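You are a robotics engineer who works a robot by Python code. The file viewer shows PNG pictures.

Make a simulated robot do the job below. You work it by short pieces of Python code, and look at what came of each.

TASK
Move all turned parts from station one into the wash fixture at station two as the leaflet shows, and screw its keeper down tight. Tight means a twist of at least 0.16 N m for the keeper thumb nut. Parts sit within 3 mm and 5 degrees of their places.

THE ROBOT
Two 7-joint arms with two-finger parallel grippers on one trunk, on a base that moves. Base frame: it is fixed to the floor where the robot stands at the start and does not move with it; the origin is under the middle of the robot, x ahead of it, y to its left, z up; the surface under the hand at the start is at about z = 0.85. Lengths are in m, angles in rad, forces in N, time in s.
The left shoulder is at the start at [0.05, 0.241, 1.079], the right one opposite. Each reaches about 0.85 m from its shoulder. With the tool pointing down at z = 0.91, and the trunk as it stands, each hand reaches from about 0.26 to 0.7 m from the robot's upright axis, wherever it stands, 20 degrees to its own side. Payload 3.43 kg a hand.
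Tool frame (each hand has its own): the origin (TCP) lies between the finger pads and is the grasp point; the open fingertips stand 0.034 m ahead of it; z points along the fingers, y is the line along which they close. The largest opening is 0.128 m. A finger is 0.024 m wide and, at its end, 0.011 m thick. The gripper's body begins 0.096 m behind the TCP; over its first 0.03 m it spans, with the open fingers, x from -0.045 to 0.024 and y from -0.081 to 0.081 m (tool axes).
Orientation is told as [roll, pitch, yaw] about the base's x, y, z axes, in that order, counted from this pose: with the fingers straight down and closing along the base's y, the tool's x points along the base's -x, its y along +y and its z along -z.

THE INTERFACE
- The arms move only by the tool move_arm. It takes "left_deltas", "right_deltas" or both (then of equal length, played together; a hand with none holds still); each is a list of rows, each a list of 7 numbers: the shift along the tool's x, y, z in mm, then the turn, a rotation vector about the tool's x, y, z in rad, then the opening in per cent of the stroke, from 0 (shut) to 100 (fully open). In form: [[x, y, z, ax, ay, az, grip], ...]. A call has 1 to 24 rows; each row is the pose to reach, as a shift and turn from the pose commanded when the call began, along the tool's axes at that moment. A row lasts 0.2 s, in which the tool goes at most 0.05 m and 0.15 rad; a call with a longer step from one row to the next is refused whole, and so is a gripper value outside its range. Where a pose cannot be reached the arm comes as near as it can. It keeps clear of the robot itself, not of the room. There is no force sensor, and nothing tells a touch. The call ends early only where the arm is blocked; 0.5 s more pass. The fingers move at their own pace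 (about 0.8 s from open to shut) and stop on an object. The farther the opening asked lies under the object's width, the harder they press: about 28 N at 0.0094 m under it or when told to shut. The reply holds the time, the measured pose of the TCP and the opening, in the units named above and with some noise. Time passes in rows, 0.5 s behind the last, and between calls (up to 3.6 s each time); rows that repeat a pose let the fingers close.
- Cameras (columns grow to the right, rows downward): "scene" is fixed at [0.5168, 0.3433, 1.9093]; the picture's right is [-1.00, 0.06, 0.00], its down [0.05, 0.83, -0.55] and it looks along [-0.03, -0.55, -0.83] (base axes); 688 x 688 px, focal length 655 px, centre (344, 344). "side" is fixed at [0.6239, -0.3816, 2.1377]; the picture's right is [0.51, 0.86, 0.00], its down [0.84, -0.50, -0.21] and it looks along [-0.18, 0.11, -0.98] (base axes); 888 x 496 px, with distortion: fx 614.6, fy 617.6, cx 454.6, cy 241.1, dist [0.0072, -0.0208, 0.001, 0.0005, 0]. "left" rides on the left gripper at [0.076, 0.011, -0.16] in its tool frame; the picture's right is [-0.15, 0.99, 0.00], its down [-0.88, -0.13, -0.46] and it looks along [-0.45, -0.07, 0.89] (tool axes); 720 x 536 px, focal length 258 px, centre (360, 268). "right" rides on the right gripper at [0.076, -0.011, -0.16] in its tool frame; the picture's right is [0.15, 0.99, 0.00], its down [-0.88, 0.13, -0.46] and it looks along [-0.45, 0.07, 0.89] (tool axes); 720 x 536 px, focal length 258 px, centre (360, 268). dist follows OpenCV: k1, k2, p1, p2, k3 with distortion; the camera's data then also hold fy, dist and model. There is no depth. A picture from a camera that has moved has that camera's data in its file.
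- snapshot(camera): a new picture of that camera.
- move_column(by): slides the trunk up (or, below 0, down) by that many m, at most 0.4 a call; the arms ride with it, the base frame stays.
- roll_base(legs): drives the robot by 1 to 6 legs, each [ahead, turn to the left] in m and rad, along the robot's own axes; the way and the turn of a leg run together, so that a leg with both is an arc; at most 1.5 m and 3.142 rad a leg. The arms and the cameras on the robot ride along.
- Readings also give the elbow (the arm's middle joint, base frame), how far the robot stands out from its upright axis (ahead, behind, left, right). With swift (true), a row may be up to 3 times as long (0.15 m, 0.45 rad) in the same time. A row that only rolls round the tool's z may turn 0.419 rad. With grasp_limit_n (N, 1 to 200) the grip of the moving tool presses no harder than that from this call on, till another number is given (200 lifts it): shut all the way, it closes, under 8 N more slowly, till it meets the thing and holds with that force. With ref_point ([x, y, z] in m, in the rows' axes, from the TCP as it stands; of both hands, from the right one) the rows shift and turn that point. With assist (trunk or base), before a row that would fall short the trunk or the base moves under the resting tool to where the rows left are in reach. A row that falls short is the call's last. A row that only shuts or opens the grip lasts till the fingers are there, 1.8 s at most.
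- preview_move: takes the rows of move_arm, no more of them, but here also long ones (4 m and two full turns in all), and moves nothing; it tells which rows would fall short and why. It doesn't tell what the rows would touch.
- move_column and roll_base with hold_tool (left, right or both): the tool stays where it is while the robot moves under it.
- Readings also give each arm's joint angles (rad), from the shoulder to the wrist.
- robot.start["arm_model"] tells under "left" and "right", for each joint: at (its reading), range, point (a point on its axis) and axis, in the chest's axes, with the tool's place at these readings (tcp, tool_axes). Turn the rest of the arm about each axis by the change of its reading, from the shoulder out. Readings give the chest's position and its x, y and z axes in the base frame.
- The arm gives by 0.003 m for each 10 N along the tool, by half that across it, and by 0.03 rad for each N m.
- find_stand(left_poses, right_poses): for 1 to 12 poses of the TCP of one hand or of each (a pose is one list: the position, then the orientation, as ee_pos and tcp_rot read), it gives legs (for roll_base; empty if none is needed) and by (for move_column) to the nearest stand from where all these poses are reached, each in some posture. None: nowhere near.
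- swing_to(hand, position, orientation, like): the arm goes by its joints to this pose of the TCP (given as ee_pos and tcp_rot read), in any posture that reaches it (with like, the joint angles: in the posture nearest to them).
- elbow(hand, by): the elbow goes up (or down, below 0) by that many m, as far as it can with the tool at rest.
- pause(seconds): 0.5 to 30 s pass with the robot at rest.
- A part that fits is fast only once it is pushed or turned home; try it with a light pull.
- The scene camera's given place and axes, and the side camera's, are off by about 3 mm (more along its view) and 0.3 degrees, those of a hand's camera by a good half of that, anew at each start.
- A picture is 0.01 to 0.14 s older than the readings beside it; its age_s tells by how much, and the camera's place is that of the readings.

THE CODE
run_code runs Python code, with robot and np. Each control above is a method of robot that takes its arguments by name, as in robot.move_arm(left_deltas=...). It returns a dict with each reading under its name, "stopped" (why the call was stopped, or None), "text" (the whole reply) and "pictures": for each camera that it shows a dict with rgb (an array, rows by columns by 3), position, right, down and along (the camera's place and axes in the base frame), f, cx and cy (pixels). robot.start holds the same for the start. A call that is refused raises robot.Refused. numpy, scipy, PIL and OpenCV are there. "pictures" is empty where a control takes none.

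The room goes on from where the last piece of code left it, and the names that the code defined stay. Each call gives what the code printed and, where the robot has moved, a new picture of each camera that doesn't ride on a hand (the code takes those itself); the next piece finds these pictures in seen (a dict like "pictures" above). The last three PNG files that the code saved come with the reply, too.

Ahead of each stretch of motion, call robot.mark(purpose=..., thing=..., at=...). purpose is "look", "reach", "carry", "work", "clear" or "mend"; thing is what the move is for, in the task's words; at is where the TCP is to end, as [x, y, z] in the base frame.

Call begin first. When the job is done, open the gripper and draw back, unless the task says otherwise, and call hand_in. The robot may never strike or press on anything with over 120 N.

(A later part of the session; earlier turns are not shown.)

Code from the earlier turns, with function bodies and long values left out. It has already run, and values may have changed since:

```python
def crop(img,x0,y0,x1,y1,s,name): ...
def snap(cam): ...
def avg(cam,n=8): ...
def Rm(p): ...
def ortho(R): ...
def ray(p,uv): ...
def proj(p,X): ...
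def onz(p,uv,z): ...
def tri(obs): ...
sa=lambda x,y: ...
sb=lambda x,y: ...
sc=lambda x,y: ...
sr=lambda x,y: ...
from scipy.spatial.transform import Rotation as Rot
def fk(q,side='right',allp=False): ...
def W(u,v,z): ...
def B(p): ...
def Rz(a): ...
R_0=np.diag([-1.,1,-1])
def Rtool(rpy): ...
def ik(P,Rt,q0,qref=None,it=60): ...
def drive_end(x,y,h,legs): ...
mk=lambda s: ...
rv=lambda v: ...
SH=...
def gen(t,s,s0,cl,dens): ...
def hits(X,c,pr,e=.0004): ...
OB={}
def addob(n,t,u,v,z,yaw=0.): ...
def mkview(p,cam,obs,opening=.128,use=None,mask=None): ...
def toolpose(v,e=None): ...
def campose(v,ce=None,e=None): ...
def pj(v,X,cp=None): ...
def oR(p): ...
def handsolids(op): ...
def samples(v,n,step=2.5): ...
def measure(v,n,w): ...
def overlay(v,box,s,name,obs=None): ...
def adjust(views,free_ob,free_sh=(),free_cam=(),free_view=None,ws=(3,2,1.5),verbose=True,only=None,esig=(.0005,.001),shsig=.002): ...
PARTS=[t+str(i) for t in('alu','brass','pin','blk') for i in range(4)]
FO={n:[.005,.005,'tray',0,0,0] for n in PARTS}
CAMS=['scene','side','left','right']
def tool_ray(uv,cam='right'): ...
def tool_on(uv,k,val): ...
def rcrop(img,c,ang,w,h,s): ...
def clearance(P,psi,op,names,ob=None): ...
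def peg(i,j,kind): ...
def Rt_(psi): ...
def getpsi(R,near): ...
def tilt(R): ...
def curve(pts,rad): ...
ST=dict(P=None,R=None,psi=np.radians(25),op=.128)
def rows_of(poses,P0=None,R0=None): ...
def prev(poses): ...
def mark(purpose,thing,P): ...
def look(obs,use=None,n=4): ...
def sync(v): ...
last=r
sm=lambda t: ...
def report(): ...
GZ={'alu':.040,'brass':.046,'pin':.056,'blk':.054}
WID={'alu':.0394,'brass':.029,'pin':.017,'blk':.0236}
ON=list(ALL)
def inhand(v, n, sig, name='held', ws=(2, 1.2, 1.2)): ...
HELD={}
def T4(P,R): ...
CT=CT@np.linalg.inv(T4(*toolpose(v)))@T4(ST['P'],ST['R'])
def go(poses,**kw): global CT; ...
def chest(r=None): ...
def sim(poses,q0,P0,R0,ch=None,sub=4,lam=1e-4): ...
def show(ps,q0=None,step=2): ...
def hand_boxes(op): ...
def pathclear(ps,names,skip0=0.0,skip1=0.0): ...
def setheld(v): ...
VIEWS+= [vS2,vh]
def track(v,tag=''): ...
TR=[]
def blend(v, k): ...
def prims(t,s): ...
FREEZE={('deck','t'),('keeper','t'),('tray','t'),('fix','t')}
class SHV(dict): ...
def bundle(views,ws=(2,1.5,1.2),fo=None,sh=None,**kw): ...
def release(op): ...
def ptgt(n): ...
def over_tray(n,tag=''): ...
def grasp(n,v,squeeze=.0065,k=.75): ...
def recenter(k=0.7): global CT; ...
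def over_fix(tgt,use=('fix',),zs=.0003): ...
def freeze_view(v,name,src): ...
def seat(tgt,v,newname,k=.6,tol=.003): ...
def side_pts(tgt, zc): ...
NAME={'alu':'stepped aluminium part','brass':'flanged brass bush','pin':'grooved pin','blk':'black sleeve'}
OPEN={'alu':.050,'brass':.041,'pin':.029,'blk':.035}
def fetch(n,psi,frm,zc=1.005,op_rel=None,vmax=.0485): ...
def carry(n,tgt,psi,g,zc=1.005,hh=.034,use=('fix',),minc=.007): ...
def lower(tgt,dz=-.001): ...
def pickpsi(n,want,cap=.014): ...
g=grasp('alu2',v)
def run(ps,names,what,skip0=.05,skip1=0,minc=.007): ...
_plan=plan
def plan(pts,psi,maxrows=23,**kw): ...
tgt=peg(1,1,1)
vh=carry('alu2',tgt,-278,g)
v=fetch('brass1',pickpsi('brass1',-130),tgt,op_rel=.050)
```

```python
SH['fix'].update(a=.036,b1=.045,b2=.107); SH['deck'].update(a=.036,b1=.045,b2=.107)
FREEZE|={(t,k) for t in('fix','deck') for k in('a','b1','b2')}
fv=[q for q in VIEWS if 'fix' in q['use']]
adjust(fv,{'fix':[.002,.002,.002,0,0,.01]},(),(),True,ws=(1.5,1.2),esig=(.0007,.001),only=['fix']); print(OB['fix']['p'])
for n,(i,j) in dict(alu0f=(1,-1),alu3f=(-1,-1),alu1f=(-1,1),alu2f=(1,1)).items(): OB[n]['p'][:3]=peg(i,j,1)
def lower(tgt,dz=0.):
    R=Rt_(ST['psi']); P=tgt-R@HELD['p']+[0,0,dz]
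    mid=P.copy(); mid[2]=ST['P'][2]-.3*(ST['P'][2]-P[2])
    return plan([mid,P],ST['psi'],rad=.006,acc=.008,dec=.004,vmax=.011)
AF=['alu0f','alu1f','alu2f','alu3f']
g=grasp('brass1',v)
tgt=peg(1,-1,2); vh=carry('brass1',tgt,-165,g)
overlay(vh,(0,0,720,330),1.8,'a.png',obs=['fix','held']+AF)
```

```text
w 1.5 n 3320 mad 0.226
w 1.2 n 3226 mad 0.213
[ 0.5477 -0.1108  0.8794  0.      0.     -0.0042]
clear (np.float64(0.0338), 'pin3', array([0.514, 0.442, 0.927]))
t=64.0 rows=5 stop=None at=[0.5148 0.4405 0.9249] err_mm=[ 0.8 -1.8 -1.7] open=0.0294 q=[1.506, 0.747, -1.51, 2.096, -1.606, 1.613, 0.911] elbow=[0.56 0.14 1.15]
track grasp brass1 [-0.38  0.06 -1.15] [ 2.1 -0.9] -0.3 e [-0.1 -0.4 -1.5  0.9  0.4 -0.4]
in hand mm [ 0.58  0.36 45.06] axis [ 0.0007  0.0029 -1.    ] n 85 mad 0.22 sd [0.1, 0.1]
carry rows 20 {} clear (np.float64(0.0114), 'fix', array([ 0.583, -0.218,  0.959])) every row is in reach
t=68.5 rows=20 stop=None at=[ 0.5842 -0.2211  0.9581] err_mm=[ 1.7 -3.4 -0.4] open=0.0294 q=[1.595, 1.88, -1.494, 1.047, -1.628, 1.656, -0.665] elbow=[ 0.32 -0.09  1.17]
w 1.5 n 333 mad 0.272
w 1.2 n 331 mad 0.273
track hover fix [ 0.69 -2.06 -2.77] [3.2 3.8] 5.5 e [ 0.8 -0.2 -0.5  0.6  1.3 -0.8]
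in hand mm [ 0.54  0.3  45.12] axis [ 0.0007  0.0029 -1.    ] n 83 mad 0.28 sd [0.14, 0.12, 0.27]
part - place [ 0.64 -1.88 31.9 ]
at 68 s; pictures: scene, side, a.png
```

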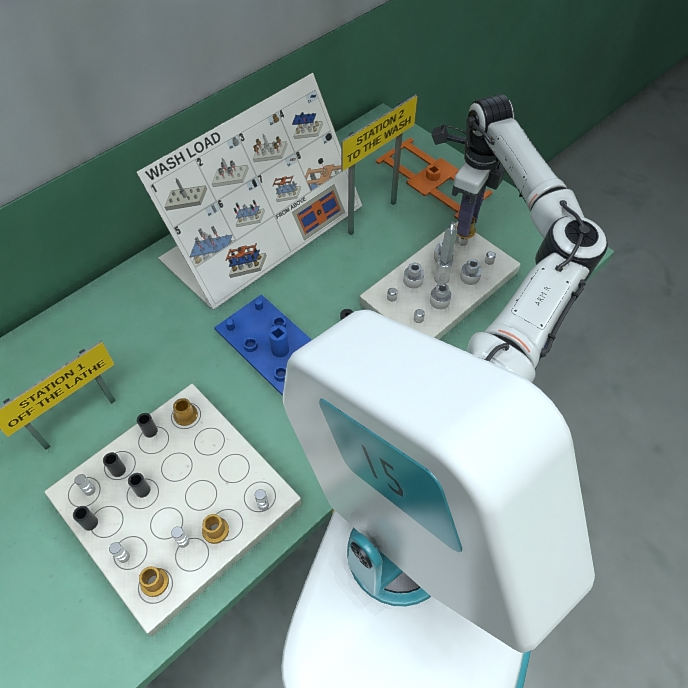

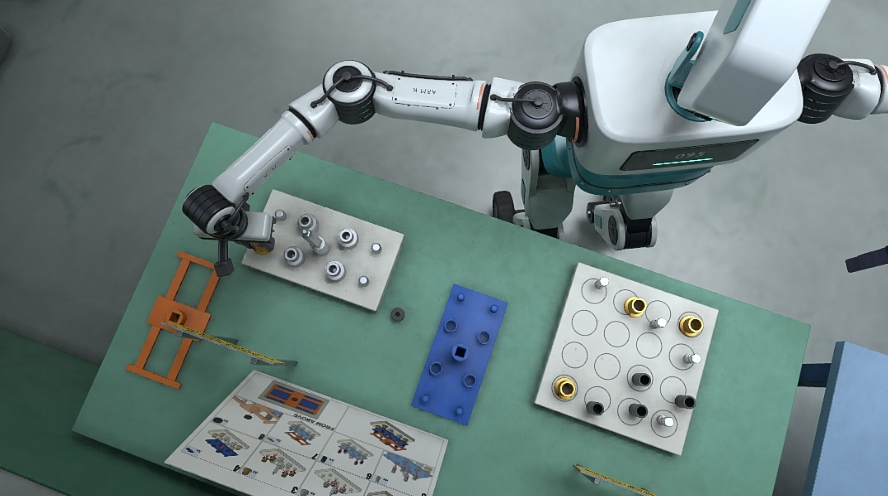

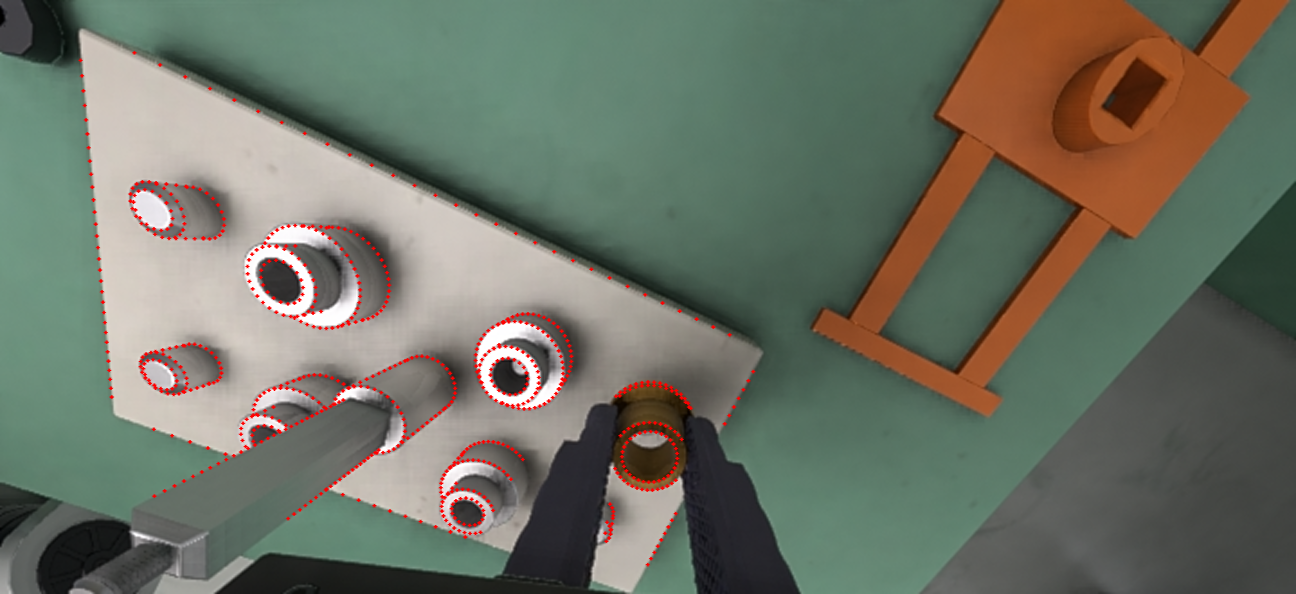

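```python
SV=seat(tgt,vh,'brass1f',tol=.0035); freeze_view(vh,'h5','held'); vh['use']=['fix','keeper']; VIEWS.append(vh)
v=fetch('brass0',pickpsi('brass0',-100),tgt); VIEWS.append(v)
g=grasp('brass0',v)
tgt=peg(-1,-1,2); vh=carry('brass0',tgt,-160,g)
overlay(vh,(0,0,720,330),1.8,'a.png',obs=['fix','held','brass1f']+AF)
```

```text
t=69.8 rows=5 stop=None at=[ 0.581  -0.2195  0.9266] err_mm=[-1.6 -1.7  2. ] open=0.0294 q=[1.59, 1.901, -1.607, 1.082, -1.569, 1.546, -0.648] elbow=[ 0.31 -0.09  1.17]
track seated [-0.02 -0.93 -0.66] [-1.8 -2.3] 3.7 e [ 0.1  0.1 -0.1  1.5  1.4  0.2]
in hand mm [ 0.66  0.46 44.99] axis [ 0.0007  0.0029 -1.    ] n 87 mad 0.3 sd [0.22, 0.15, 0.55]
seated: part - place [ 0.01 -0.05  1.13]
brass0 psi -100 clear 0.0415
fetch rows 20 {} clear (np.float64(0.0283), 'brass0', array([0.653, 0.447, 0.978])) every row is in reach
t=74.7 rows=20 stop=None at=[0.6532 0.4456 0.9774] err_mm=[-0.1 -1.  -0.6] open=0.0414 q=[1.58, 0.684, -1.433, 1.573, -1.562, 1.714, -0.072] elbow=[0.56 0.16 1.17]
w 1.5 n 1043 mad 0.168
w 1.2 n 1015 mad 0.156
brass0 shift [ 0.26 -0.07]
track hover brass0 [-1.31 -0.14 -1.14] [1.1 0.2] -0.4 e [ 0.2 -0.7 -0.4  0.4  0.2 -1.9]
clear (np.float64(0.0416), 'blk0', array([0.654, 0.447, 0.927]))
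t=77.1 rows=5 stop=None at=[0.6566 0.4457 0.927 ] err_mm=[ 3.1 -0.8  0.4] open=0.0292 q=[1.494, 0.689, -1.468, 1.576, -1.63, 1.625, -0.077] elbow=[0.56 0.16 1.15]
track grasp brass0 [ 0.34  0.07 -0.3 ] [1.2 0.6] 1.4 e [-0.6  1.  -0.4 -0.1  0.2  0.7]
in hand mm [-0.74  0.32 46.55] axis [ 0.0003 -0.0005 -1.    ] n 86 mad 0.19 sd [0.11, 0.08]
carry rows 20 {} clear (np.float64(0.0129), 'fix', array([ 0.512, -0.217,  0.96 ])) every row is in reach
t=81.5 rows=20 stop=None at=[ 0.5113 -0.2213  0.96  ] err_mm=[-0.5 -4.2  0. ] open=0.0292 q=[1.429, 2.135, -1.457, 1.323, -1.499, 1.583, -0.721] elbow=[ 0.24 -0.09  1.19]
w 1.5 n 241 mad 0.182
w 1.2 n 231 mad 0.153
track hover fix [-0.19 -0.44 -0.63] [-1.5 -0.8] 0.9 e [1.1 0.4 0.1 0.5 1.3 0.8]
in hand mm [-0.77  0.51 46.52] axis [ 0.0003 -0.0005 -1.    ] n 86 mad 0.28 sd [0.14, 0.12, 0.28]
part - place [-0.5  -0.66 33.71]
at 81 s; pictures: scene, side, a.png
```

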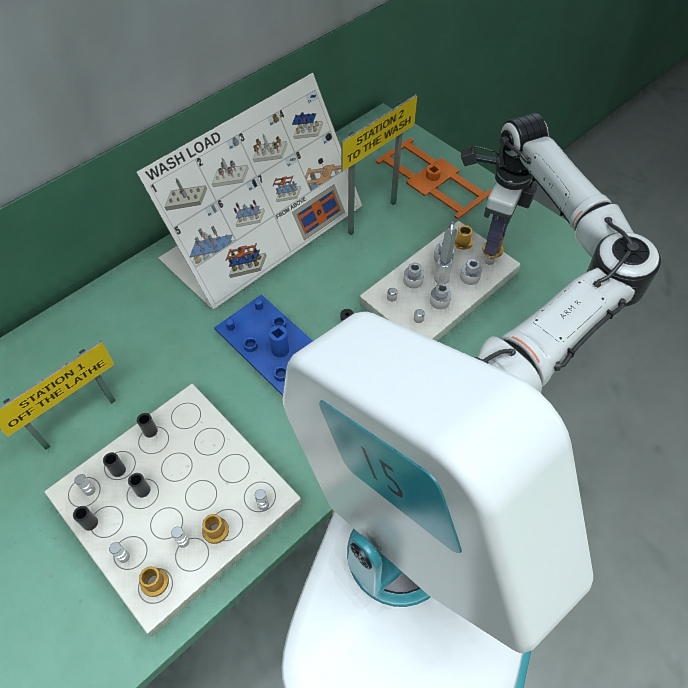

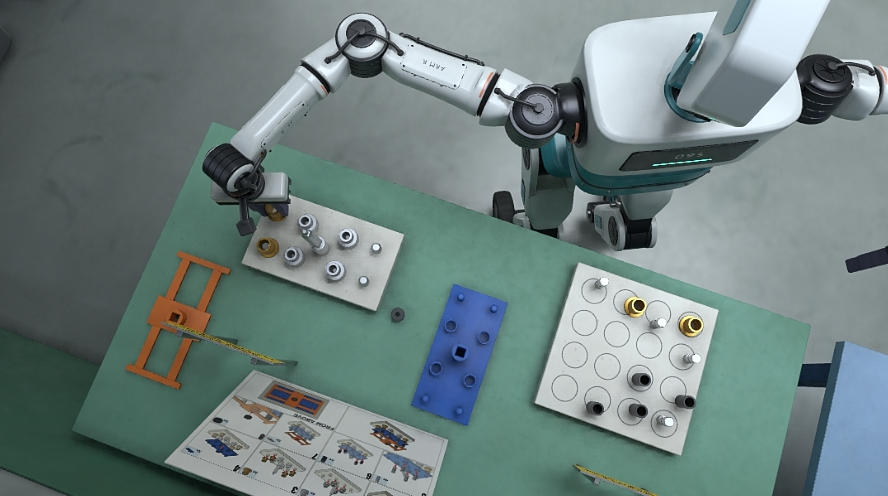

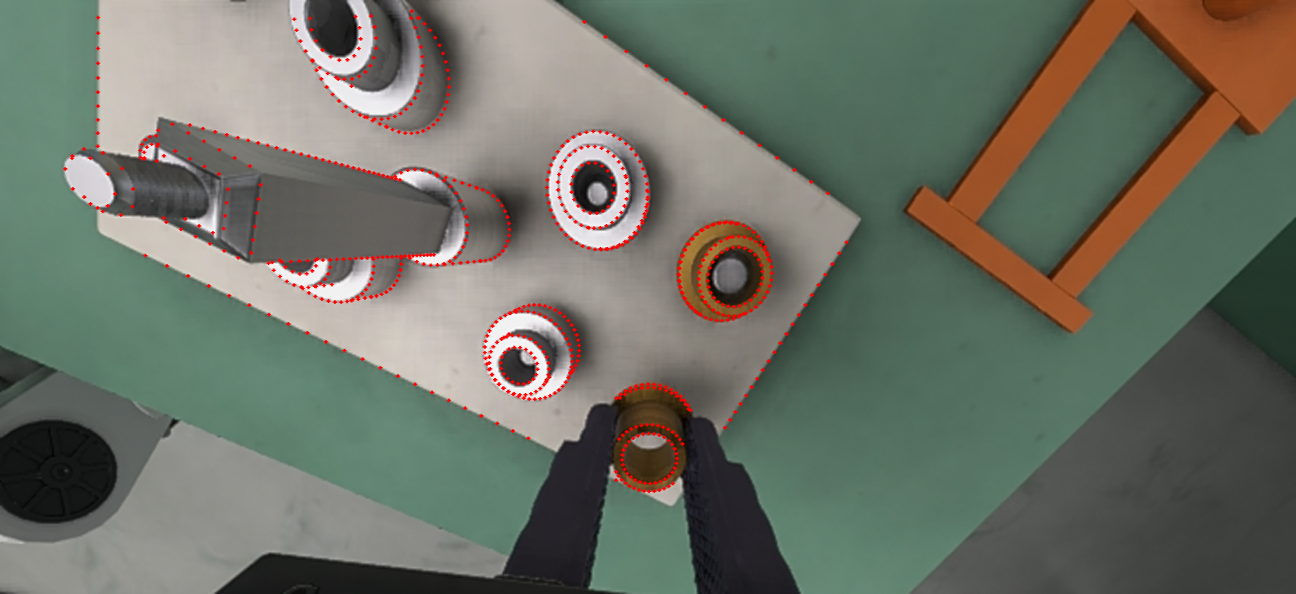

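```python
SV=seat(tgt,vh,'brass0f',tol=.0035); freeze_view(vh,'h6','held'); vh['use']=['fix','keeper']; VIEWS.append(vh)
v=fetch('brass2',pickpsi('brass2',-110),tgt); VIEWS.append(v)
g=grasp('brass2',v)
tgt=peg(-1,1,2); vh=carry('brass2',tgt,-195,g)
overlay(vh,(0,0,720,330),1.8,'a.png',obs=['fix','held','brass1f','brass0f']+AF)
```

```text
t=82.8 rows=5 stop=None at=[ 0.5128 -0.217   0.9268] err_mm=[ 1.  -0.2  0.8] open=0.0292 q=[1.449, 2.129, -1.566, 1.33, -1.489, 1.491, -0.716] elbow=[ 0.24 -0.09  1.18]
track seated [-0.11 -0.03  0.63] [-4.3 -0.5] 1.5 e [1.  0.5 0.  0.9 0.3 0.9]
in hand mm [-0.59  0.34 46.34] axis [ 0.0003 -0.0005 -1.    ] n 88 mad 0.17 sd [0.2, 0.14, 0.53]
seated: part - place [0.1  0.33 1.19]
brass2 psi -110 clear 0.0341
fetch rows 23 {} clear (np.float64(0.0283), 'brass2', array([0.453, 0.534, 0.978])) every row is in reach
t=88.0 rows=23 stop=None at=[0.4526 0.5338 0.9799] err_mm=[-0.8 -0.4  1.9] open=0.041 q=[1.611, 0.377, -1.454, 1.958, -1.491, 1.681, 0.803] elbow=[0.57 0.26 1.18]
w 1.5 n 1235 mad 0.111
w 1.2 n 1223 mad 0.109
brass2 shift [-0.05  0.06]
track hover brass2 [-1.11  0.66  0.22] [-1.3 -4.5] 0.0 e [-0.6  0.5 -0.5 -0.5 -0.1  0.5]
clear (np.float64(0.0341), 'pin2', array([0.453, 0.534, 0.927]))
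t=90.4 rows=5 stop=None at=[0.454  0.5322 0.9248] err_mm=[ 0.6 -2.  -1.8] open=0.0294 q=[1.517, 0.391, -1.534, 1.972, -1.611, 1.602, 0.794] elbow=[0.57 0.26 1.15]
track grasp brass2 [-0.82 -0.06 -1.11] [ 1.7 -2.5] 0.9 e [-0.2  0.1 -0.7 -0.1 -0.3 -0. ]
in hand mm [ 0.41  0.36 44.72] axis [ 0.0022 -0.0017 -1.    ] n 86 mad 0.2 sd [0.11, 0.08]
carry rows 17 {} clear (np.float64(0.0111), 'fix', array([ 0.512, -0.003,  0.958])) every row is in reach
t=94.3 rows=17 stop=None at=[ 0.5115 -0.0035  0.9582] err_mm=[-0.3 -0.4  0. ] open=0.0294 q=[1.471, 2.185, -1.436, 2.1, -1.497, 1.588, 0.62] elbow=[ 0.22 -0.09  1.19]
w 1.5 n 294 mad 0.139
w 1.2 n 284 mad 0.138
track hover fix [-0.64  0.16 -0.39] [-2.3 -3.4] -0.2 e [ 0.9  0.5  0.5  0.5  0.5 -0.5]
in hand mm [ 0.56  0.38 44.69] axis [ 0.0022 -0.0017 -1.    ] n 84 mad 0.29 sd [0.15, 0.11, 0.28]
part - place [-0.26 -0.01 34.21]
at 94 s; pictures: scene, side, a.png
```

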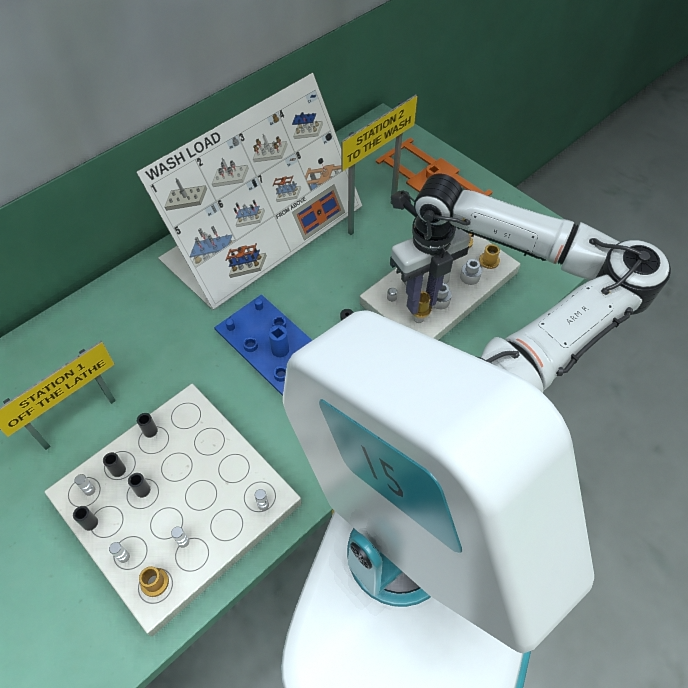

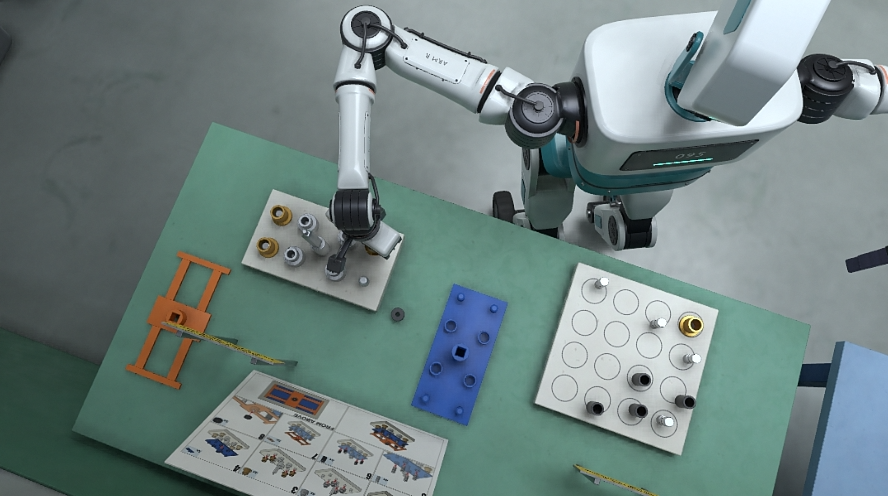

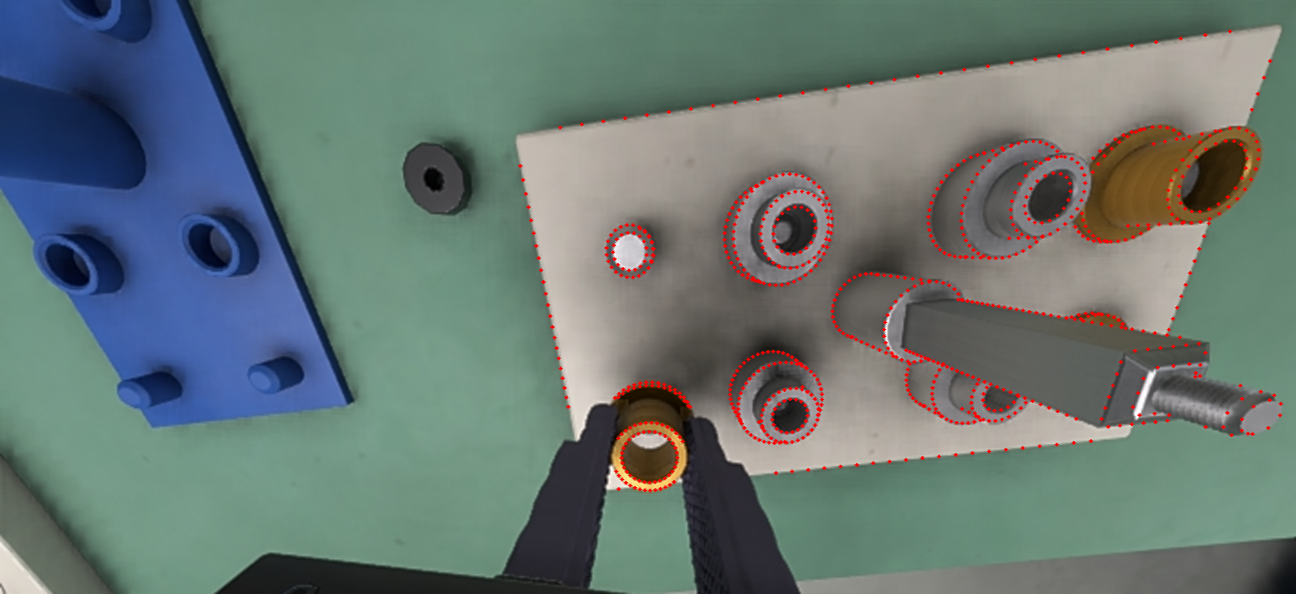

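```python
SV=seat(tgt,vh,'brass2f',tol=.0035); freeze_view(vh,'h7','held'); vh['use']=['fix','deck','nut']; VIEWS.append(vh)
v=fetch('brass3',pickpsi('brass3',-110),tgt); VIEWS.append(v)
g=grasp('brass3',v)
tgt=peg(1,1,2); vh=carry('brass3',tgt,-150,g,use=('fix','deck','nut'))
overlay(vh,(0,0,720,330),1.8,'a.png',obs=['fix','held','brass1f','brass0f','brass2f','deck','nut']+AF)
```

```text
t=95.4 rows=5 stop=None at=[ 0.5119 -0.0047  0.9253] err_mm=[ 0.2 -1.6  1.2] open=0.0294 q=[1.471, 2.18, -1.548, 2.1, -1.553, 1.491, 0.62] elbow=[ 0.23 -0.09  1.18]
track seated [-0.29 -0.08  1.16] [-2.7 -5.7] -1.1 e [ 0.3  0.   0.  -0.8 -1.2  0.5]
in hand mm [ 0.7   0.34 44.84] axis [ 0.0022 -0.0017 -1.    ] n 89 mad 0.25 sd [0.24, 0.1, 0.57]
seated: part - place [ 0.34 -0.18  1.25]
brass3 psi -110 clear 0.019
fetch rows 20 {} clear (np.float64(0.0283), 'brass3', array([0.454, 0.65 , 0.978])) every row is in reach
t=100.1 rows=20 stop=None at=[0.453  0.6496 0.9788] err_mm=[-0.6 -0.2  0.8] open=0.0414 q=[1.611, 0.024, -1.478, 1.489, -1.534, 1.665, 0.682] elbow=[0.53 0.36 1.19]
w 1.5 n 912 mad 0.129
w 1.2 n 889 mad 0.121
brass3 shift [-0.12  0.06]
track hover brass3 [-1.13  1.01 -0.52] [-0.1  0.7] 0.2 e [-1.  -0.4 -0.5 -1.1  1.   0.6]
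clear (np.float64(0.019), 'pin1', array([0.453, 0.65 , 0.933]))
t=102.5 rows=5 stop=None at=[0.4545 0.6474 0.927 ] err_mm=[ 1.1 -2.5  0.4] open=0.0293 q=[1.532, 0.037, -1.548, 1.506, -1.607, 1.588, 0.684] elbow=[0.54 0.36 1.16]
track grasp brass3 [-0.88 -0.05  0.4 ] [0.6 3.8] -0.3 e [-0.2  0.1 -0.3  0.5  0.5 -0.4]
in hand mm [ 0.78  0.38 46.8 ] axis [-0.0005 -0.0034 -1.    ] n 92 mad 0.21 sd [0.1, 0.08]
carry rows 19 {} clear (np.float64(0.0132), 'fix', array([ 0.583, -0.004,  0.96 ])) every row is in reach
t=106.9 rows=19 stop=None at=[ 0.5838 -0.0056  0.9599] err_mm=[ 0.5 -1.6 -0.3] open=0.0293 q=[1.545, 1.946, -1.464, 1.859, -1.539, 1.646, -0.168] elbow=[ 0.3  -0.09  1.17]
w 1.5 n 278 mad 0.439
w 1.2 n 243 mad 0.342
track hover fix [ 0.47  0.01 -2.43] [ 0.4 -0.1] -4.1 e [ 0.6  0.3 -0.5 -1.  -1.2 -1.9]
in hand mm [ 0.72  0.41 46.76] axis [-0.0005 -0.0034 -1.    ] n 87 mad 0.24 sd [0.13, 0.13, 0.27]
part - place [ 0.78 -0.01 31.76]
at 107 s; pictures: scene, side, a.png
```

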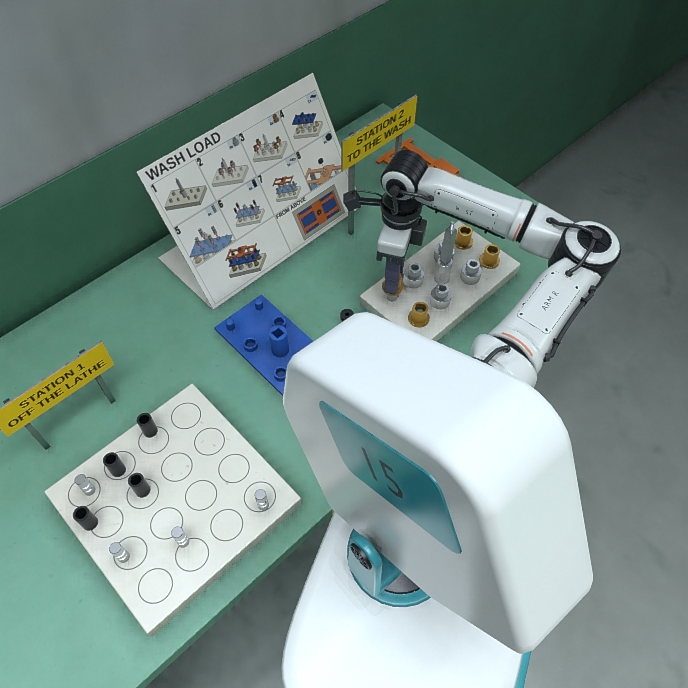

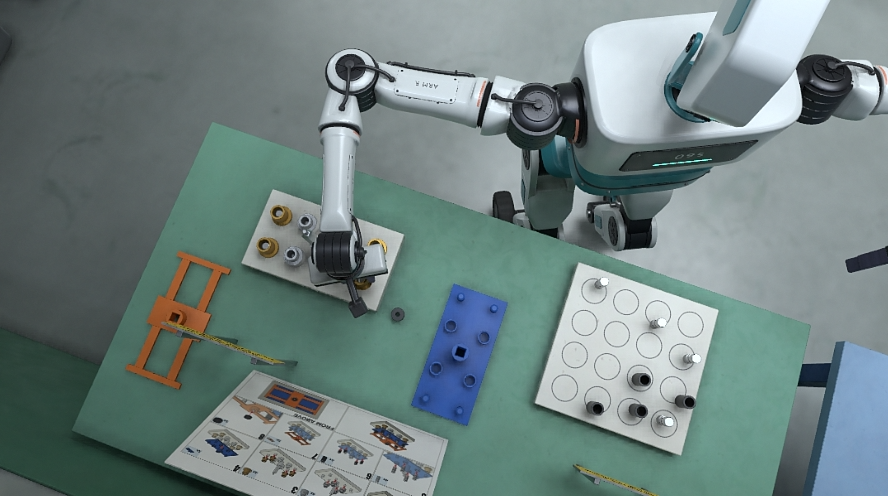

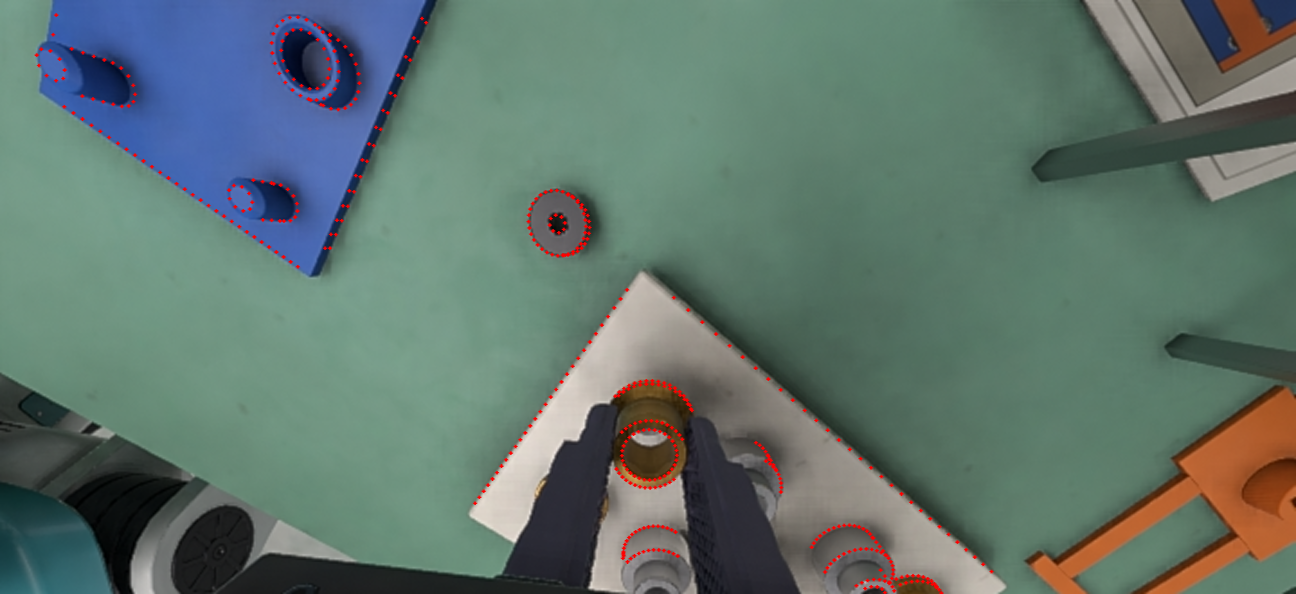

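```python
class Shape(dict):
    def __iter__(self): return iter([k for k in self.keys() if (self.name,k) not in FREEZE])
for t in list(SH):
    s=Shape(SH[t].items()); s.name=t; SH[t]=s
FREEZE-={('deck','t')}
print(len(dict(SH['fix'])),len(list(SH['fix'])))
def bundle(views,ws=(2,1.5,1.2),fo=None,sh=None,**kw):
    return adjust(views,FO if fo is None else fo,list(SH) if sh is None else sh,CAMS,True,ws=ws,shsig=.0007,esig=(.0007,.001),**kw)
SV=seat(tgt,vh,'brass3f',tol=.0035); freeze_view(vh,'h8','held'); VIEWS.append(vh)
blend(SV,.3); P=ST['P']; D=OB['deck']['p'][:3]
GZ['deck']=.052; WID['deck']=.0336; OPEN['deck']=.048; NAME['deck']='blue deck'
rel=release(.044); op0=ST['op']; ST['op']=.044
ps=rel+plan([[P[0],P[1],.995],[D[0],D[1],1.0],[D[0],D[1],.968]],np.radians(-90),op=.048,op_s=.1,rad=[(.025,.07),(.07,.025)],s0=.06,s1=.02); ST['op']=op0
f=run(ps,[m for m in ON if m!='tray'],'to deck',skip0=.06)
mark('reach','blue deck',D+[0,0,GZ['deck']]); f()
v=look(ON,use=['deck','nut','fix','tray']); adjust([v],{},(),(),True,ws=(3,2),esig=(.001,.0015)); VIEWS.append(v)
dv=[q for q in VIEWS if 'deck' in q['use']]
SH['deck'].update(t=.005,hc=.0175,hg=.0245,gz=.027,hh=.063); OB['deck']['p'][2]=.853
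adjust(dv,{'deck':[.002,.002,.002,0,0,.01]},('deck',),(),None,ws=(3,2),shsig=.001,only=['deck'])
bundle(VIEWS,ws=(1.5,1.2)); report(); print(OB['tray']['p'],OB['fix']['p'],OB['deck']['p'],OB['nut']['p'],OB['keeper']['p'])
track(v,'hover deck')
overlay(v,(100,60,620,330),2.7,'a.png')
```

```text
22 18
t=108.1 rows=5 stop=None at=[ 0.5831 -0.0052  0.9288] err_mm=[-0.2 -1.2  2.6] open=0.0293 q=[1.508, 1.953, -1.539, 1.869, -1.559, 1.536, -0.166] elbow=[ 0.29 -0.09  1.17]
track seated [0.13 0.12 0.24] [-0.4 -4.5] -3.8 e [-0.5 -1.9  0.1 -0.2 -0.1 -1.8]
in hand mm [ 0.94  0.39 46.48] axis [-0.0005 -0.0034 -1.    ] n 87 mad 0.27 sd [0.18, 0.17, 0.55]
seated: part - place [0.23 0.21 1.97]
to deck rows 13 {} clear (np.float64(0.0196), 'deck', array([0.655, 0.229, 0.968])) every row is in reach
t=111.5 rows=13 stop=None at=[0.6559 0.2271 0.9684] err_mm=[ 0.8 -1.4  0.4] open=0.0486 q=[1.489, 1.312, -1.365, 1.845, -1.553, 1.696, -0.606] elbow=[ 0.47 -0.01  1.17]
w 3 n 439 mad 0.563
w 2 n 454 mad 0.324
w 3 n 3331 mad 0.393
w 2 n 3250 mad 0.365
w 1.5 n 26305 mad 0.18
w 1.2 n 26032 mad 0.165
tray {'hu': 148.9, 'hv': 149.3, 't': 25.0, 'p': 68.0, 'r': 25.3, 'ou': -0.3, 'ov': -0.2}
alu {'r1': 19.7, 'h1': 24.4, 'r2': 12.4, 'h2': 41.6, 'rb': 7.7}
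brass {'r1': 20.5, 'h1': 5.9, 'r2': 14.5, 'h2': 35.9, 'rb': 10.9}
blk {'r': 12.1, 'h': 44.9, 'rb': 8.2}
pin {'r': 8.5, 'h': 49.9}
fix {'hu': 84.5, 'hv': 149.4, 't': 25.0, 'a': 36.0, 'b1': 45.0, 'b2': 107.0, 'r1': 6.9, 'r2': 9.8, 'ph': 20.0, 'rp': 14.4, 'hp': 55.2, 'sq': 7.9, 'hs': 143.1, 'rs': 3.9, 'ht': 162.0, 'pt': 22.1, 't1': 3.8, 't2': 7.0, 'h2': 145.8, 's2': 4.9, 'h3': 160.3, 'r3': 3.0}
deck {'hu': 60.0, 'hv': 129.8, 't': 7.0, 'a': 36.0, 'b1': 45.0, 'b2': 107.0, 'rc': 12.9, 'rci': 9.3, 'hc': 19.5, 'rg': 7.7, 'hg': 24.5, 'rh': 16.8, 'hh': 64.6, 'sq': 8.5, 'gt': 4.7, 'gz': 28.7}
keeper {'hu': 60.3, 'hv': 130.1, 't': 4.0, 'cv': 30.2, 'a0': 26.7, 'a1': 45.4, 'e': 12.1, 'rh': 16.7, 'hh': 23.6, 'sq': 8.4}
nut {'r': 13.4, 'h': 15.4, 'rb': 3.8}
scene [ 0.79 -0.49 -1.37 -2.9   0.2  -0.35]
side [-1.45  2.16 -1.92  3.41 -1.05 -2.9 ]
left [-0.35 -0.17 -0.12 -0.54  3.25  0.46]
right [-1.81  0.47  3.13 -0.72  4.55 -1.76]
[ 0.5511  0.5491  0.8801  0.      0.     -0.0057] [ 0.5474 -0.1106  0.8788  0.      0.     -0.0051] [0.6549 0.2284 0.8509 0.     0.     1.5658] [0.6232 0.0814 0.8509 0.     0.     0.    ] [ 0.7787 -0.3466  0.8509  0.      0.      1.5634]
track hover deck [-0.03 -0.28 -0.14] [3.9 0.3] 2.0 e [-1.8  0.6  0.1  0.   0.9 -0.2]
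at 112 s; pictures: scene, side, a.png
```

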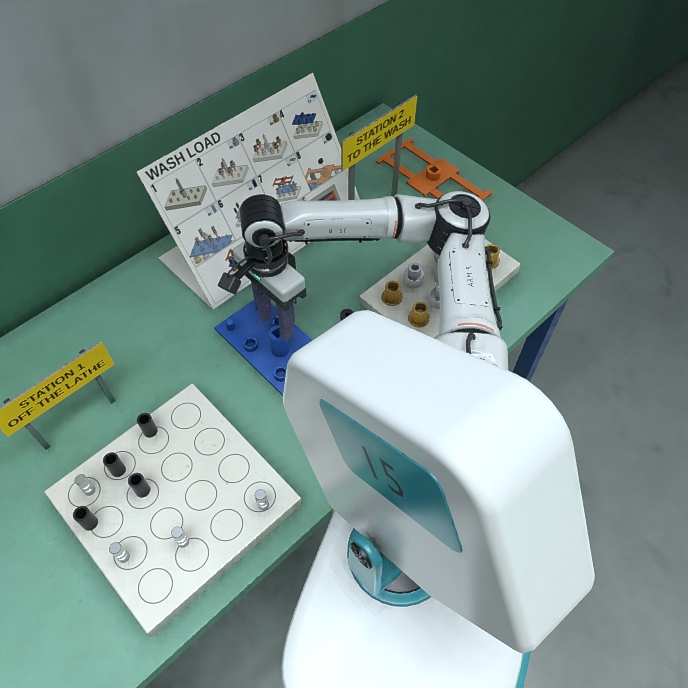

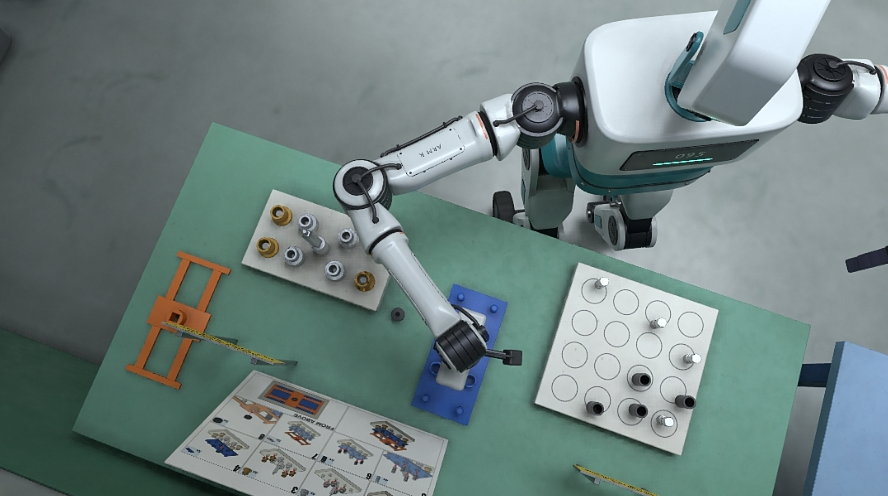

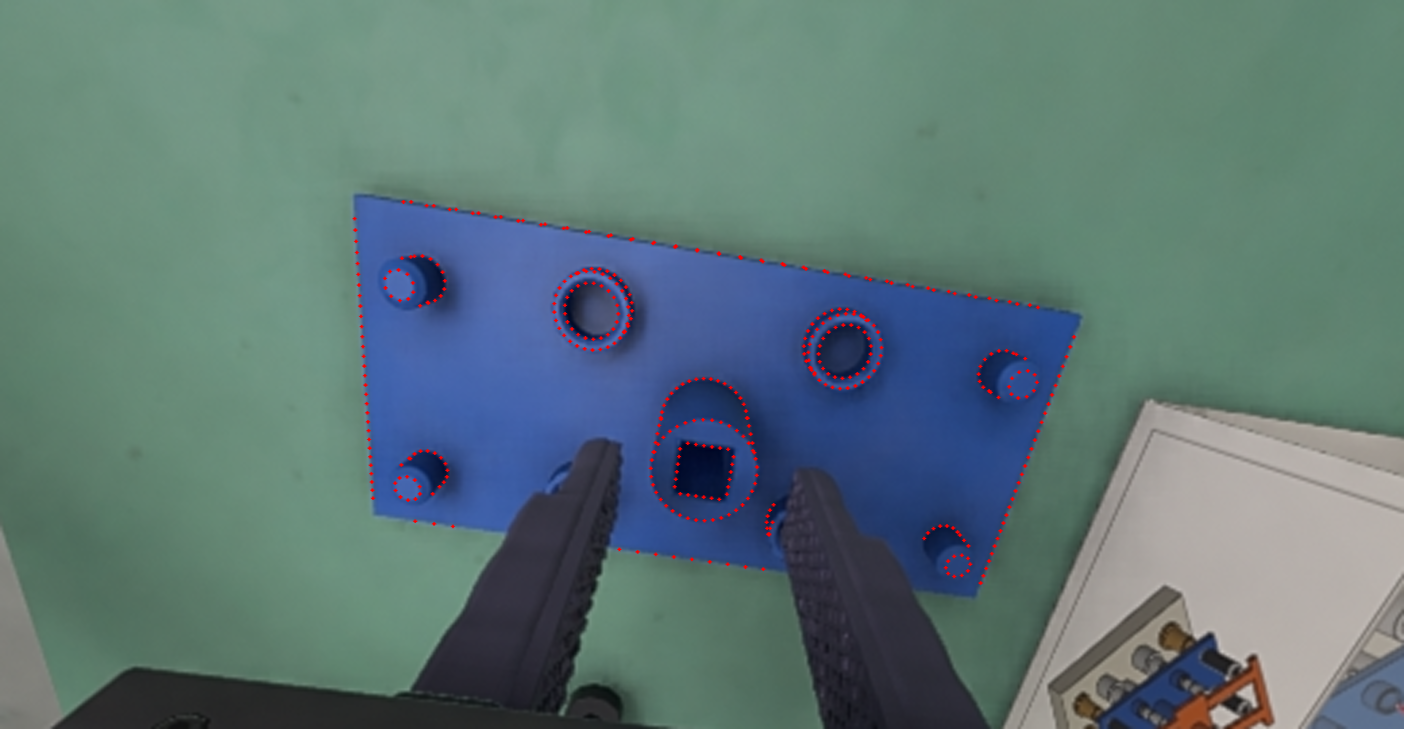

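```python
LOW=dict(alu0f=(1,-1,1),alu3f=(-1,-1,1),alu1f=(-1,1,1),alu2f=(1,1,1),brass1f=(1,-1,2),brass0f=(-1,-1,2),brass2f=(-1,1,2),brass3f=(1,1,2))
for n,a in LOW.items(): OB[n]['p'][:3]=peg(*a)
F=OB['fix']['p'][:3].copy(); ztop=F[2]+.162
blend(v,.7)
def deckpath(zh):
    P=ST['P']
    return plan([[P[0]-.02,P[1],P[2]+.07],[.585,.16,zh+.005],[F[0],F[1],zh+.008],[F[0],F[1],zh]],np.radians(-180)-.005,rad=[.03,.08,(.02,.006)],s0=.09,s1=.03,vmax=.04,acc=.01,dec=.008)
save=dict(ST); D=OB['deck']['p'][:3]
down=plan([D+[0,0,.052]],ST['psi'],n=2); ST.update(P=down[-1][0],R=down[-1][1])
zh=ztop+.006+.052
up=deckpath(zh); ST.update(save)
print(len(up)); show(down+up); prev((down+up)[:24])
```

```text
19
1 [0.655 0.228 0.932] [ 1.43  1.32 -1.41  1.85 -1.6   1.6  -0.6 ] 0.0 [ 0.47 -0.01  1.16]
3 [0.653 0.228 0.91 ] [ 1.39  1.32 -1.43  1.86 -1.62  1.55 -0.6 ] 0.0 [ 0.47 -0.01  1.15]
5 [0.641 0.228 0.953] [ 1.46  1.35 -1.38  1.91 -1.57  1.66 -0.57] 0.0 [ 0.46 -0.01  1.16]
7 [0.617 0.204 1.019] [ 1.58  1.42 -1.29  1.97 -1.46  1.83 -0.49] 0.0 [ 0.44 -0.03  1.18]
9 [0.599 0.175 1.066] [ 1.67  1.49 -1.22  1.97 -1.38  1.98 -0.24] 0.0 [ 0.43 -0.04  1.18]
11 [0.583 0.128 1.097] [ 2.97  1.5  -2.47  1.92 -1.32  2.01 -0.06] 0.0193 [ 0.41 -0.05  1.2 ]
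13 [0.573 0.072 1.105] [ 2.97  1.5  -2.5   1.78 -1.39  2.01  0.06] 0.0659 [ 0.41 -0.05  1.2 ]
15 [0.565 0.014 1.105] [ 2.97  1.5  -2.54  1.56 -1.49  2.01  0.1 ] 0.1024 [ 0.41 -0.05  1.2 ]
17 [ 0.557 -0.044  1.106] [ 2.97  1.47 -2.55  1.23 -1.62  2.01  0.02] 0.124 [ 0.41 -0.05  1.21]
19 [ 0.55  -0.094  1.107] [ 2.97  1.41 -2.54  0.85 -1.74  2.01 -0.25] 0.1239 [ 0.41 -0.04  1.22]
21 [ 0.547 -0.111  1.099] [ 2.97  1.43 -2.5   0.77 -1.82  2.01 -0.35] 0.1203 [ 0.41 -0.05  1.22]
preview 21 right hand would fall short: row 11, 12, 13, 14, 15, 16, 17, 18, 19, 20, 21 (row 11: joint 1, 6 at its end (1 is at the shoulder); short by 0.021 m and 0.087 rad; another posture of the arm reaches the last pose; with assist the robot looks for a place from which the rows are in reach)
at 112 s; pictures: scene, side
```

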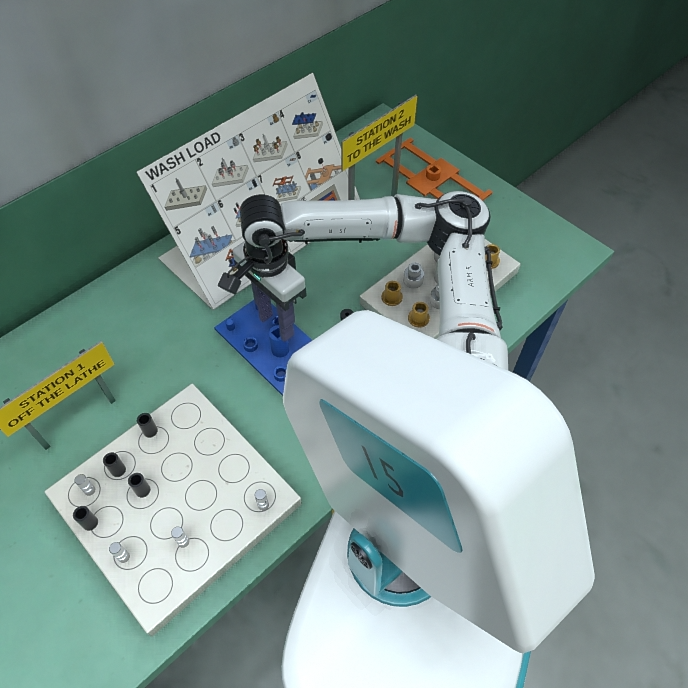

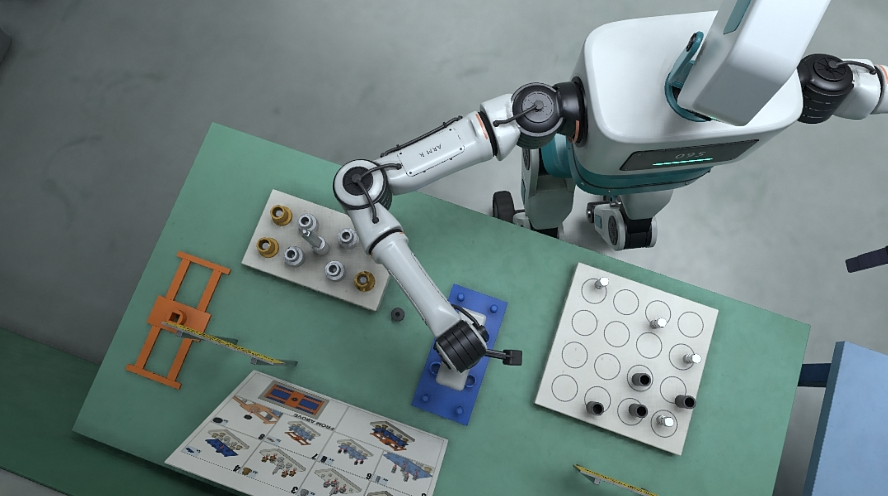

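```python
def deckpath(zh,dz=0):
    P=ST['P']
    return plan([[.60,.19,zh-.07],[.57,.10,zh+.006],[F[0],F[1],zh+.008],[F[0],F[1],zh]],np.radians(-180)-.005,rad=[.05,.06,(.02,.006)],s0=.05,s1=.03,vmax=.04,acc=.01,dec=.008)
ST.update(P=down[-1][0],R=down[-1][1]); up=deckpath(zh-.058); ST.update(save)
print(len(up)); show(down+up); prev((down+up)[:24])
def plate_clear(ps,HR,Hp,hx=.06,hy=.13,names=None):
    # least gap between the carried plate and the post, signs' line and parts
    out=[]
    for P,R,_,_ in ps:
        c=P+R@Hp; Rw=R@HR; cs=np.array([c+Rw@np.array([a*hx,b*hy,0]) for a in(-1,1) for b in(-1,1)])
        l=Rw.T@(np.array([F[0],F[1],ztop])-c); d=np.hypot(max(abs(l[0])-hx,0),max(abs(l[1])-hy,0))
        out.append((round(c[2],3),round(cs[:,0].max(),3),round(d,3),round(c[2]-ztop,3)))
    return out
```

```text
18
1 [0.655 0.228 0.932] [ 1.43  1.32 -1.41  1.85 -1.6   1.6  -0.6 ] 0.0 [ 0.47 -0.01  1.16]
3 [0.65  0.225 0.908] [ 1.38  1.33 -1.43  1.87 -1.63  1.54 -0.6 ] 0.0 [ 0.46 -0.01  1.15]
5 [0.626 0.208 0.939] [ 1.43  1.43 -1.4   1.98 -1.58  1.61 -0.59] 0.0 [ 0.44 -0.03  1.16]
7 [0.597 0.174 0.983] [ 1.5   1.57 -1.33  2.07 -1.49  1.72 -0.41] 0.0 [ 0.41 -0.05  1.17]
9 [0.582 0.135 1.017] [ 1.56  1.68 -1.27  2.07 -1.43  1.82 -0.23] 0.0 [ 0.37 -0.07  1.18]
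11 [0.571 0.088 1.04 ] [ 1.59  1.79 -1.22  2.03 -1.41  1.9  -0.09] 0.0 [ 0.34 -0.08  1.18]
13 [0.563 0.036 1.047] [ 1.59  1.89 -1.2   1.95 -1.43  1.93  0.  ] 0.0 [ 0.31 -0.09  1.17]
15 [ 0.557 -0.018  1.048] [ 1.59  1.97 -1.21  1.85 -1.47  1.94  0.09] 0.0 [ 0.29 -0.09  1.17]
17 [ 0.551 -0.073  1.048] [ 1.58  2.02 -1.2   1.71 -1.52  1.94  0.12] 0.0 [ 0.27 -0.09  1.18]
19 [ 0.548 -0.108  1.046] [ 1.57  2.04 -1.21  1.61 -1.56  1.93  0.01] 0.0 [ 0.27 -0.09  1.18]
20 [ 0.547 -0.111  1.041] [ 1.57  2.04 -1.23  1.6  -1.56  1.91  0.01] 0.0 [ 0.26 -0.09  1.18]
preview 20 every row is in reach
at 112 s; pictures: scene, side
```

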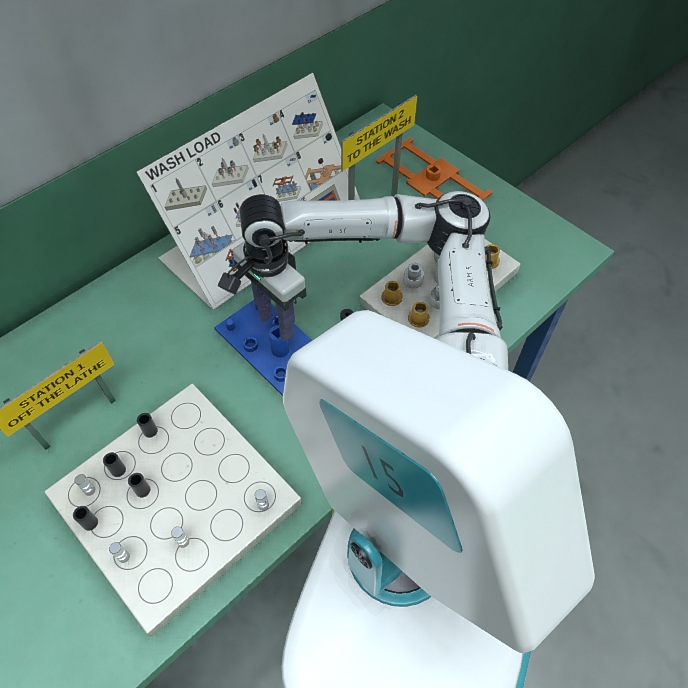

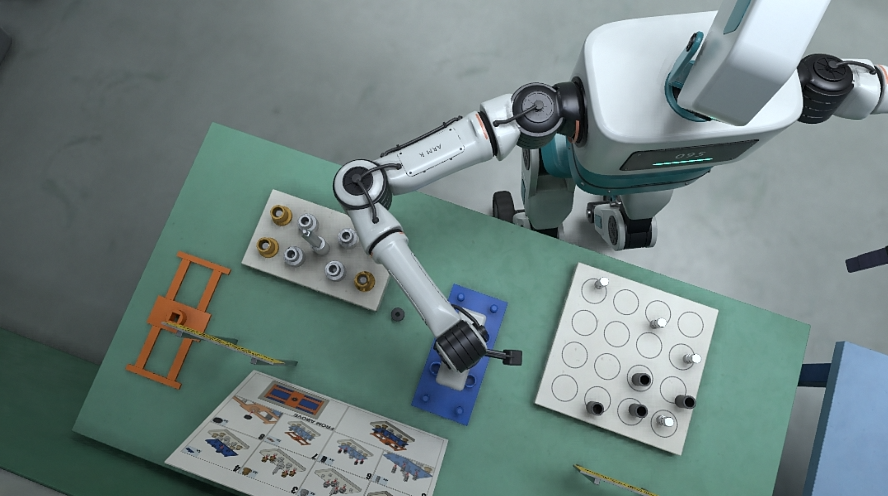

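```python
blend(v,.75); P=D+[0,0,GZ['deck']]; mid=P.copy(); mid[2]=ST['P'][2]-.3*(ST['P'][2]-P[2])
ps=plan([mid,P],OB['deck']['p'][5]-np.pi,rad=.012,dec=.008); ps.append((ps[-1][0],ps[-1][1],.022,ps[-1][3]))
r=go(ps)
g=look(ON,use=['deck']); adjust([g],{},(),(),True,ws=(3,2,1.2),esig=(.001,.0015)); track(g,'grasp deck')
OB['held']=dict(t='deck',p=OB['deck']['p'].copy()); inhand(g,'deck',[.002,.002,0,0,0,.03]); print(Rot.from_matrix(HELD['R']@(R_0@Rz(np.pi)).T).as_rotvec())
assert abs(r['right_opening']-.0336)<.003
ON.remove('deck'); mark('carry','blue deck',F+[0,0,.055+GZ['deck']])
z0=last['chest position'][2]
last=robot.move_column(by=.058); print(last['text'])
CT[2,3]+=.058; ST['P'][2]+=.058
g2=look(ON+['held'],use=['tray','nut','fix']); setheld(g2); adjust([g2],{},(),(),True,ws=(3,2,1.2),esig=(.001,.0015)); track(g2,'lifted')
setheld(g2); inhand(g2,'held',[.002,.002,.001,.01,.01,.03]); print(Rot.from_matrix(HELD['R']@(R_0@Rz(np.pi)).T).as_rotvec())
overlay(g2,(0,0,720,330),2,'a.png',obs=['held','tray','nut','fix'])
```

```text
t=113.5 rows=6 stop=None at=[0.655  0.2269 0.903 ] err_mm=[ 0.1 -1.6  0.1] open=0.0333 q=[1.386, 1.314, -1.459, 1.845, -1.635, 1.522, -0.599] elbow=[ 0.47 -0.01  1.16]
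w 3 n 497 mad 0.298
w 2 n 502 mad 0.211
w 1.2 n 493 mad 0.198
track grasp deck [-0.16 -0.69 -0.39] [-0.8  1.6] 2.3 e [ 0.4  1.1 -0.2  0.1  0.7  0.3]
in hand mm [ 0.83  0.2  51.71] axis [-0.0038 -0.0014 -1.    ] n 492 mad 0.2 sd [0.04, 0.04, 0.49]
[-0.0014  0.0038  0.0011]
time_s: 114.8
left_ee_pos: [0.8581, 0.3969, 1.121]
left_tcp_rot: [0.0, -0.001, -0.428]
left_opening: 0.1278
left_joint angles: [1.838, 1.433, -1.395, 2.054, -1.321, 1.939, -2.468]
left_elbow: [0.7122, 0.6382, 1.244]
right_ee_pos: [0.5975, -0.3526, 0.9611]
right_tcp_rot: [-0.002, -0.003, -2.442]
right_opening: 0.0333
right_joint angles: [1.438, 1.316, -1.508, 1.845, -1.621, 1.522, -0.599]
right_elbow: [0.2983, -0.3637, 1.2141]
trunk travel left (down, up): [-0.398, 0.003]
robot x, y, heading: [0.3861, 0.1867, -0.428]
stands out: [0.484, 0.28, 0.608, 0.597]
chest position: [0.3886, 0.1852, 1.225]
chest axes: [[0.9093, -0.4161, -0.0004], [0.4161, 0.9093, 0.0002], [0.0003, -0.0004, 1.0]]
Traceback (most recent call last):
  File "code38", line 12, in <module>
    g2=look(ON+['held'],use=['tray','nut','fix']); setheld(g2); adjust([g2],{},(),(),True,ws=(3,2,1.2),esig=(.001,.0015)); track(g2,'lifted')
                                                                ~~~~~~^^^^^^^^^^^^^^^^^^^^^^^^^^^^^^^^^^^^^^^^^^^^^^^^^^^
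  File "code11", line 60, in adjust
    if verbose: print('w',w,'n',sum(map(len,allr)),'mad',np.median(np.abs(np.concatenate(allr))).round(3))
                                                                          ~~~~~~~~~~~~~~^^^^^^
ValueError: need at least one array to concatenate
at 115 s; pictures: scene, side
```

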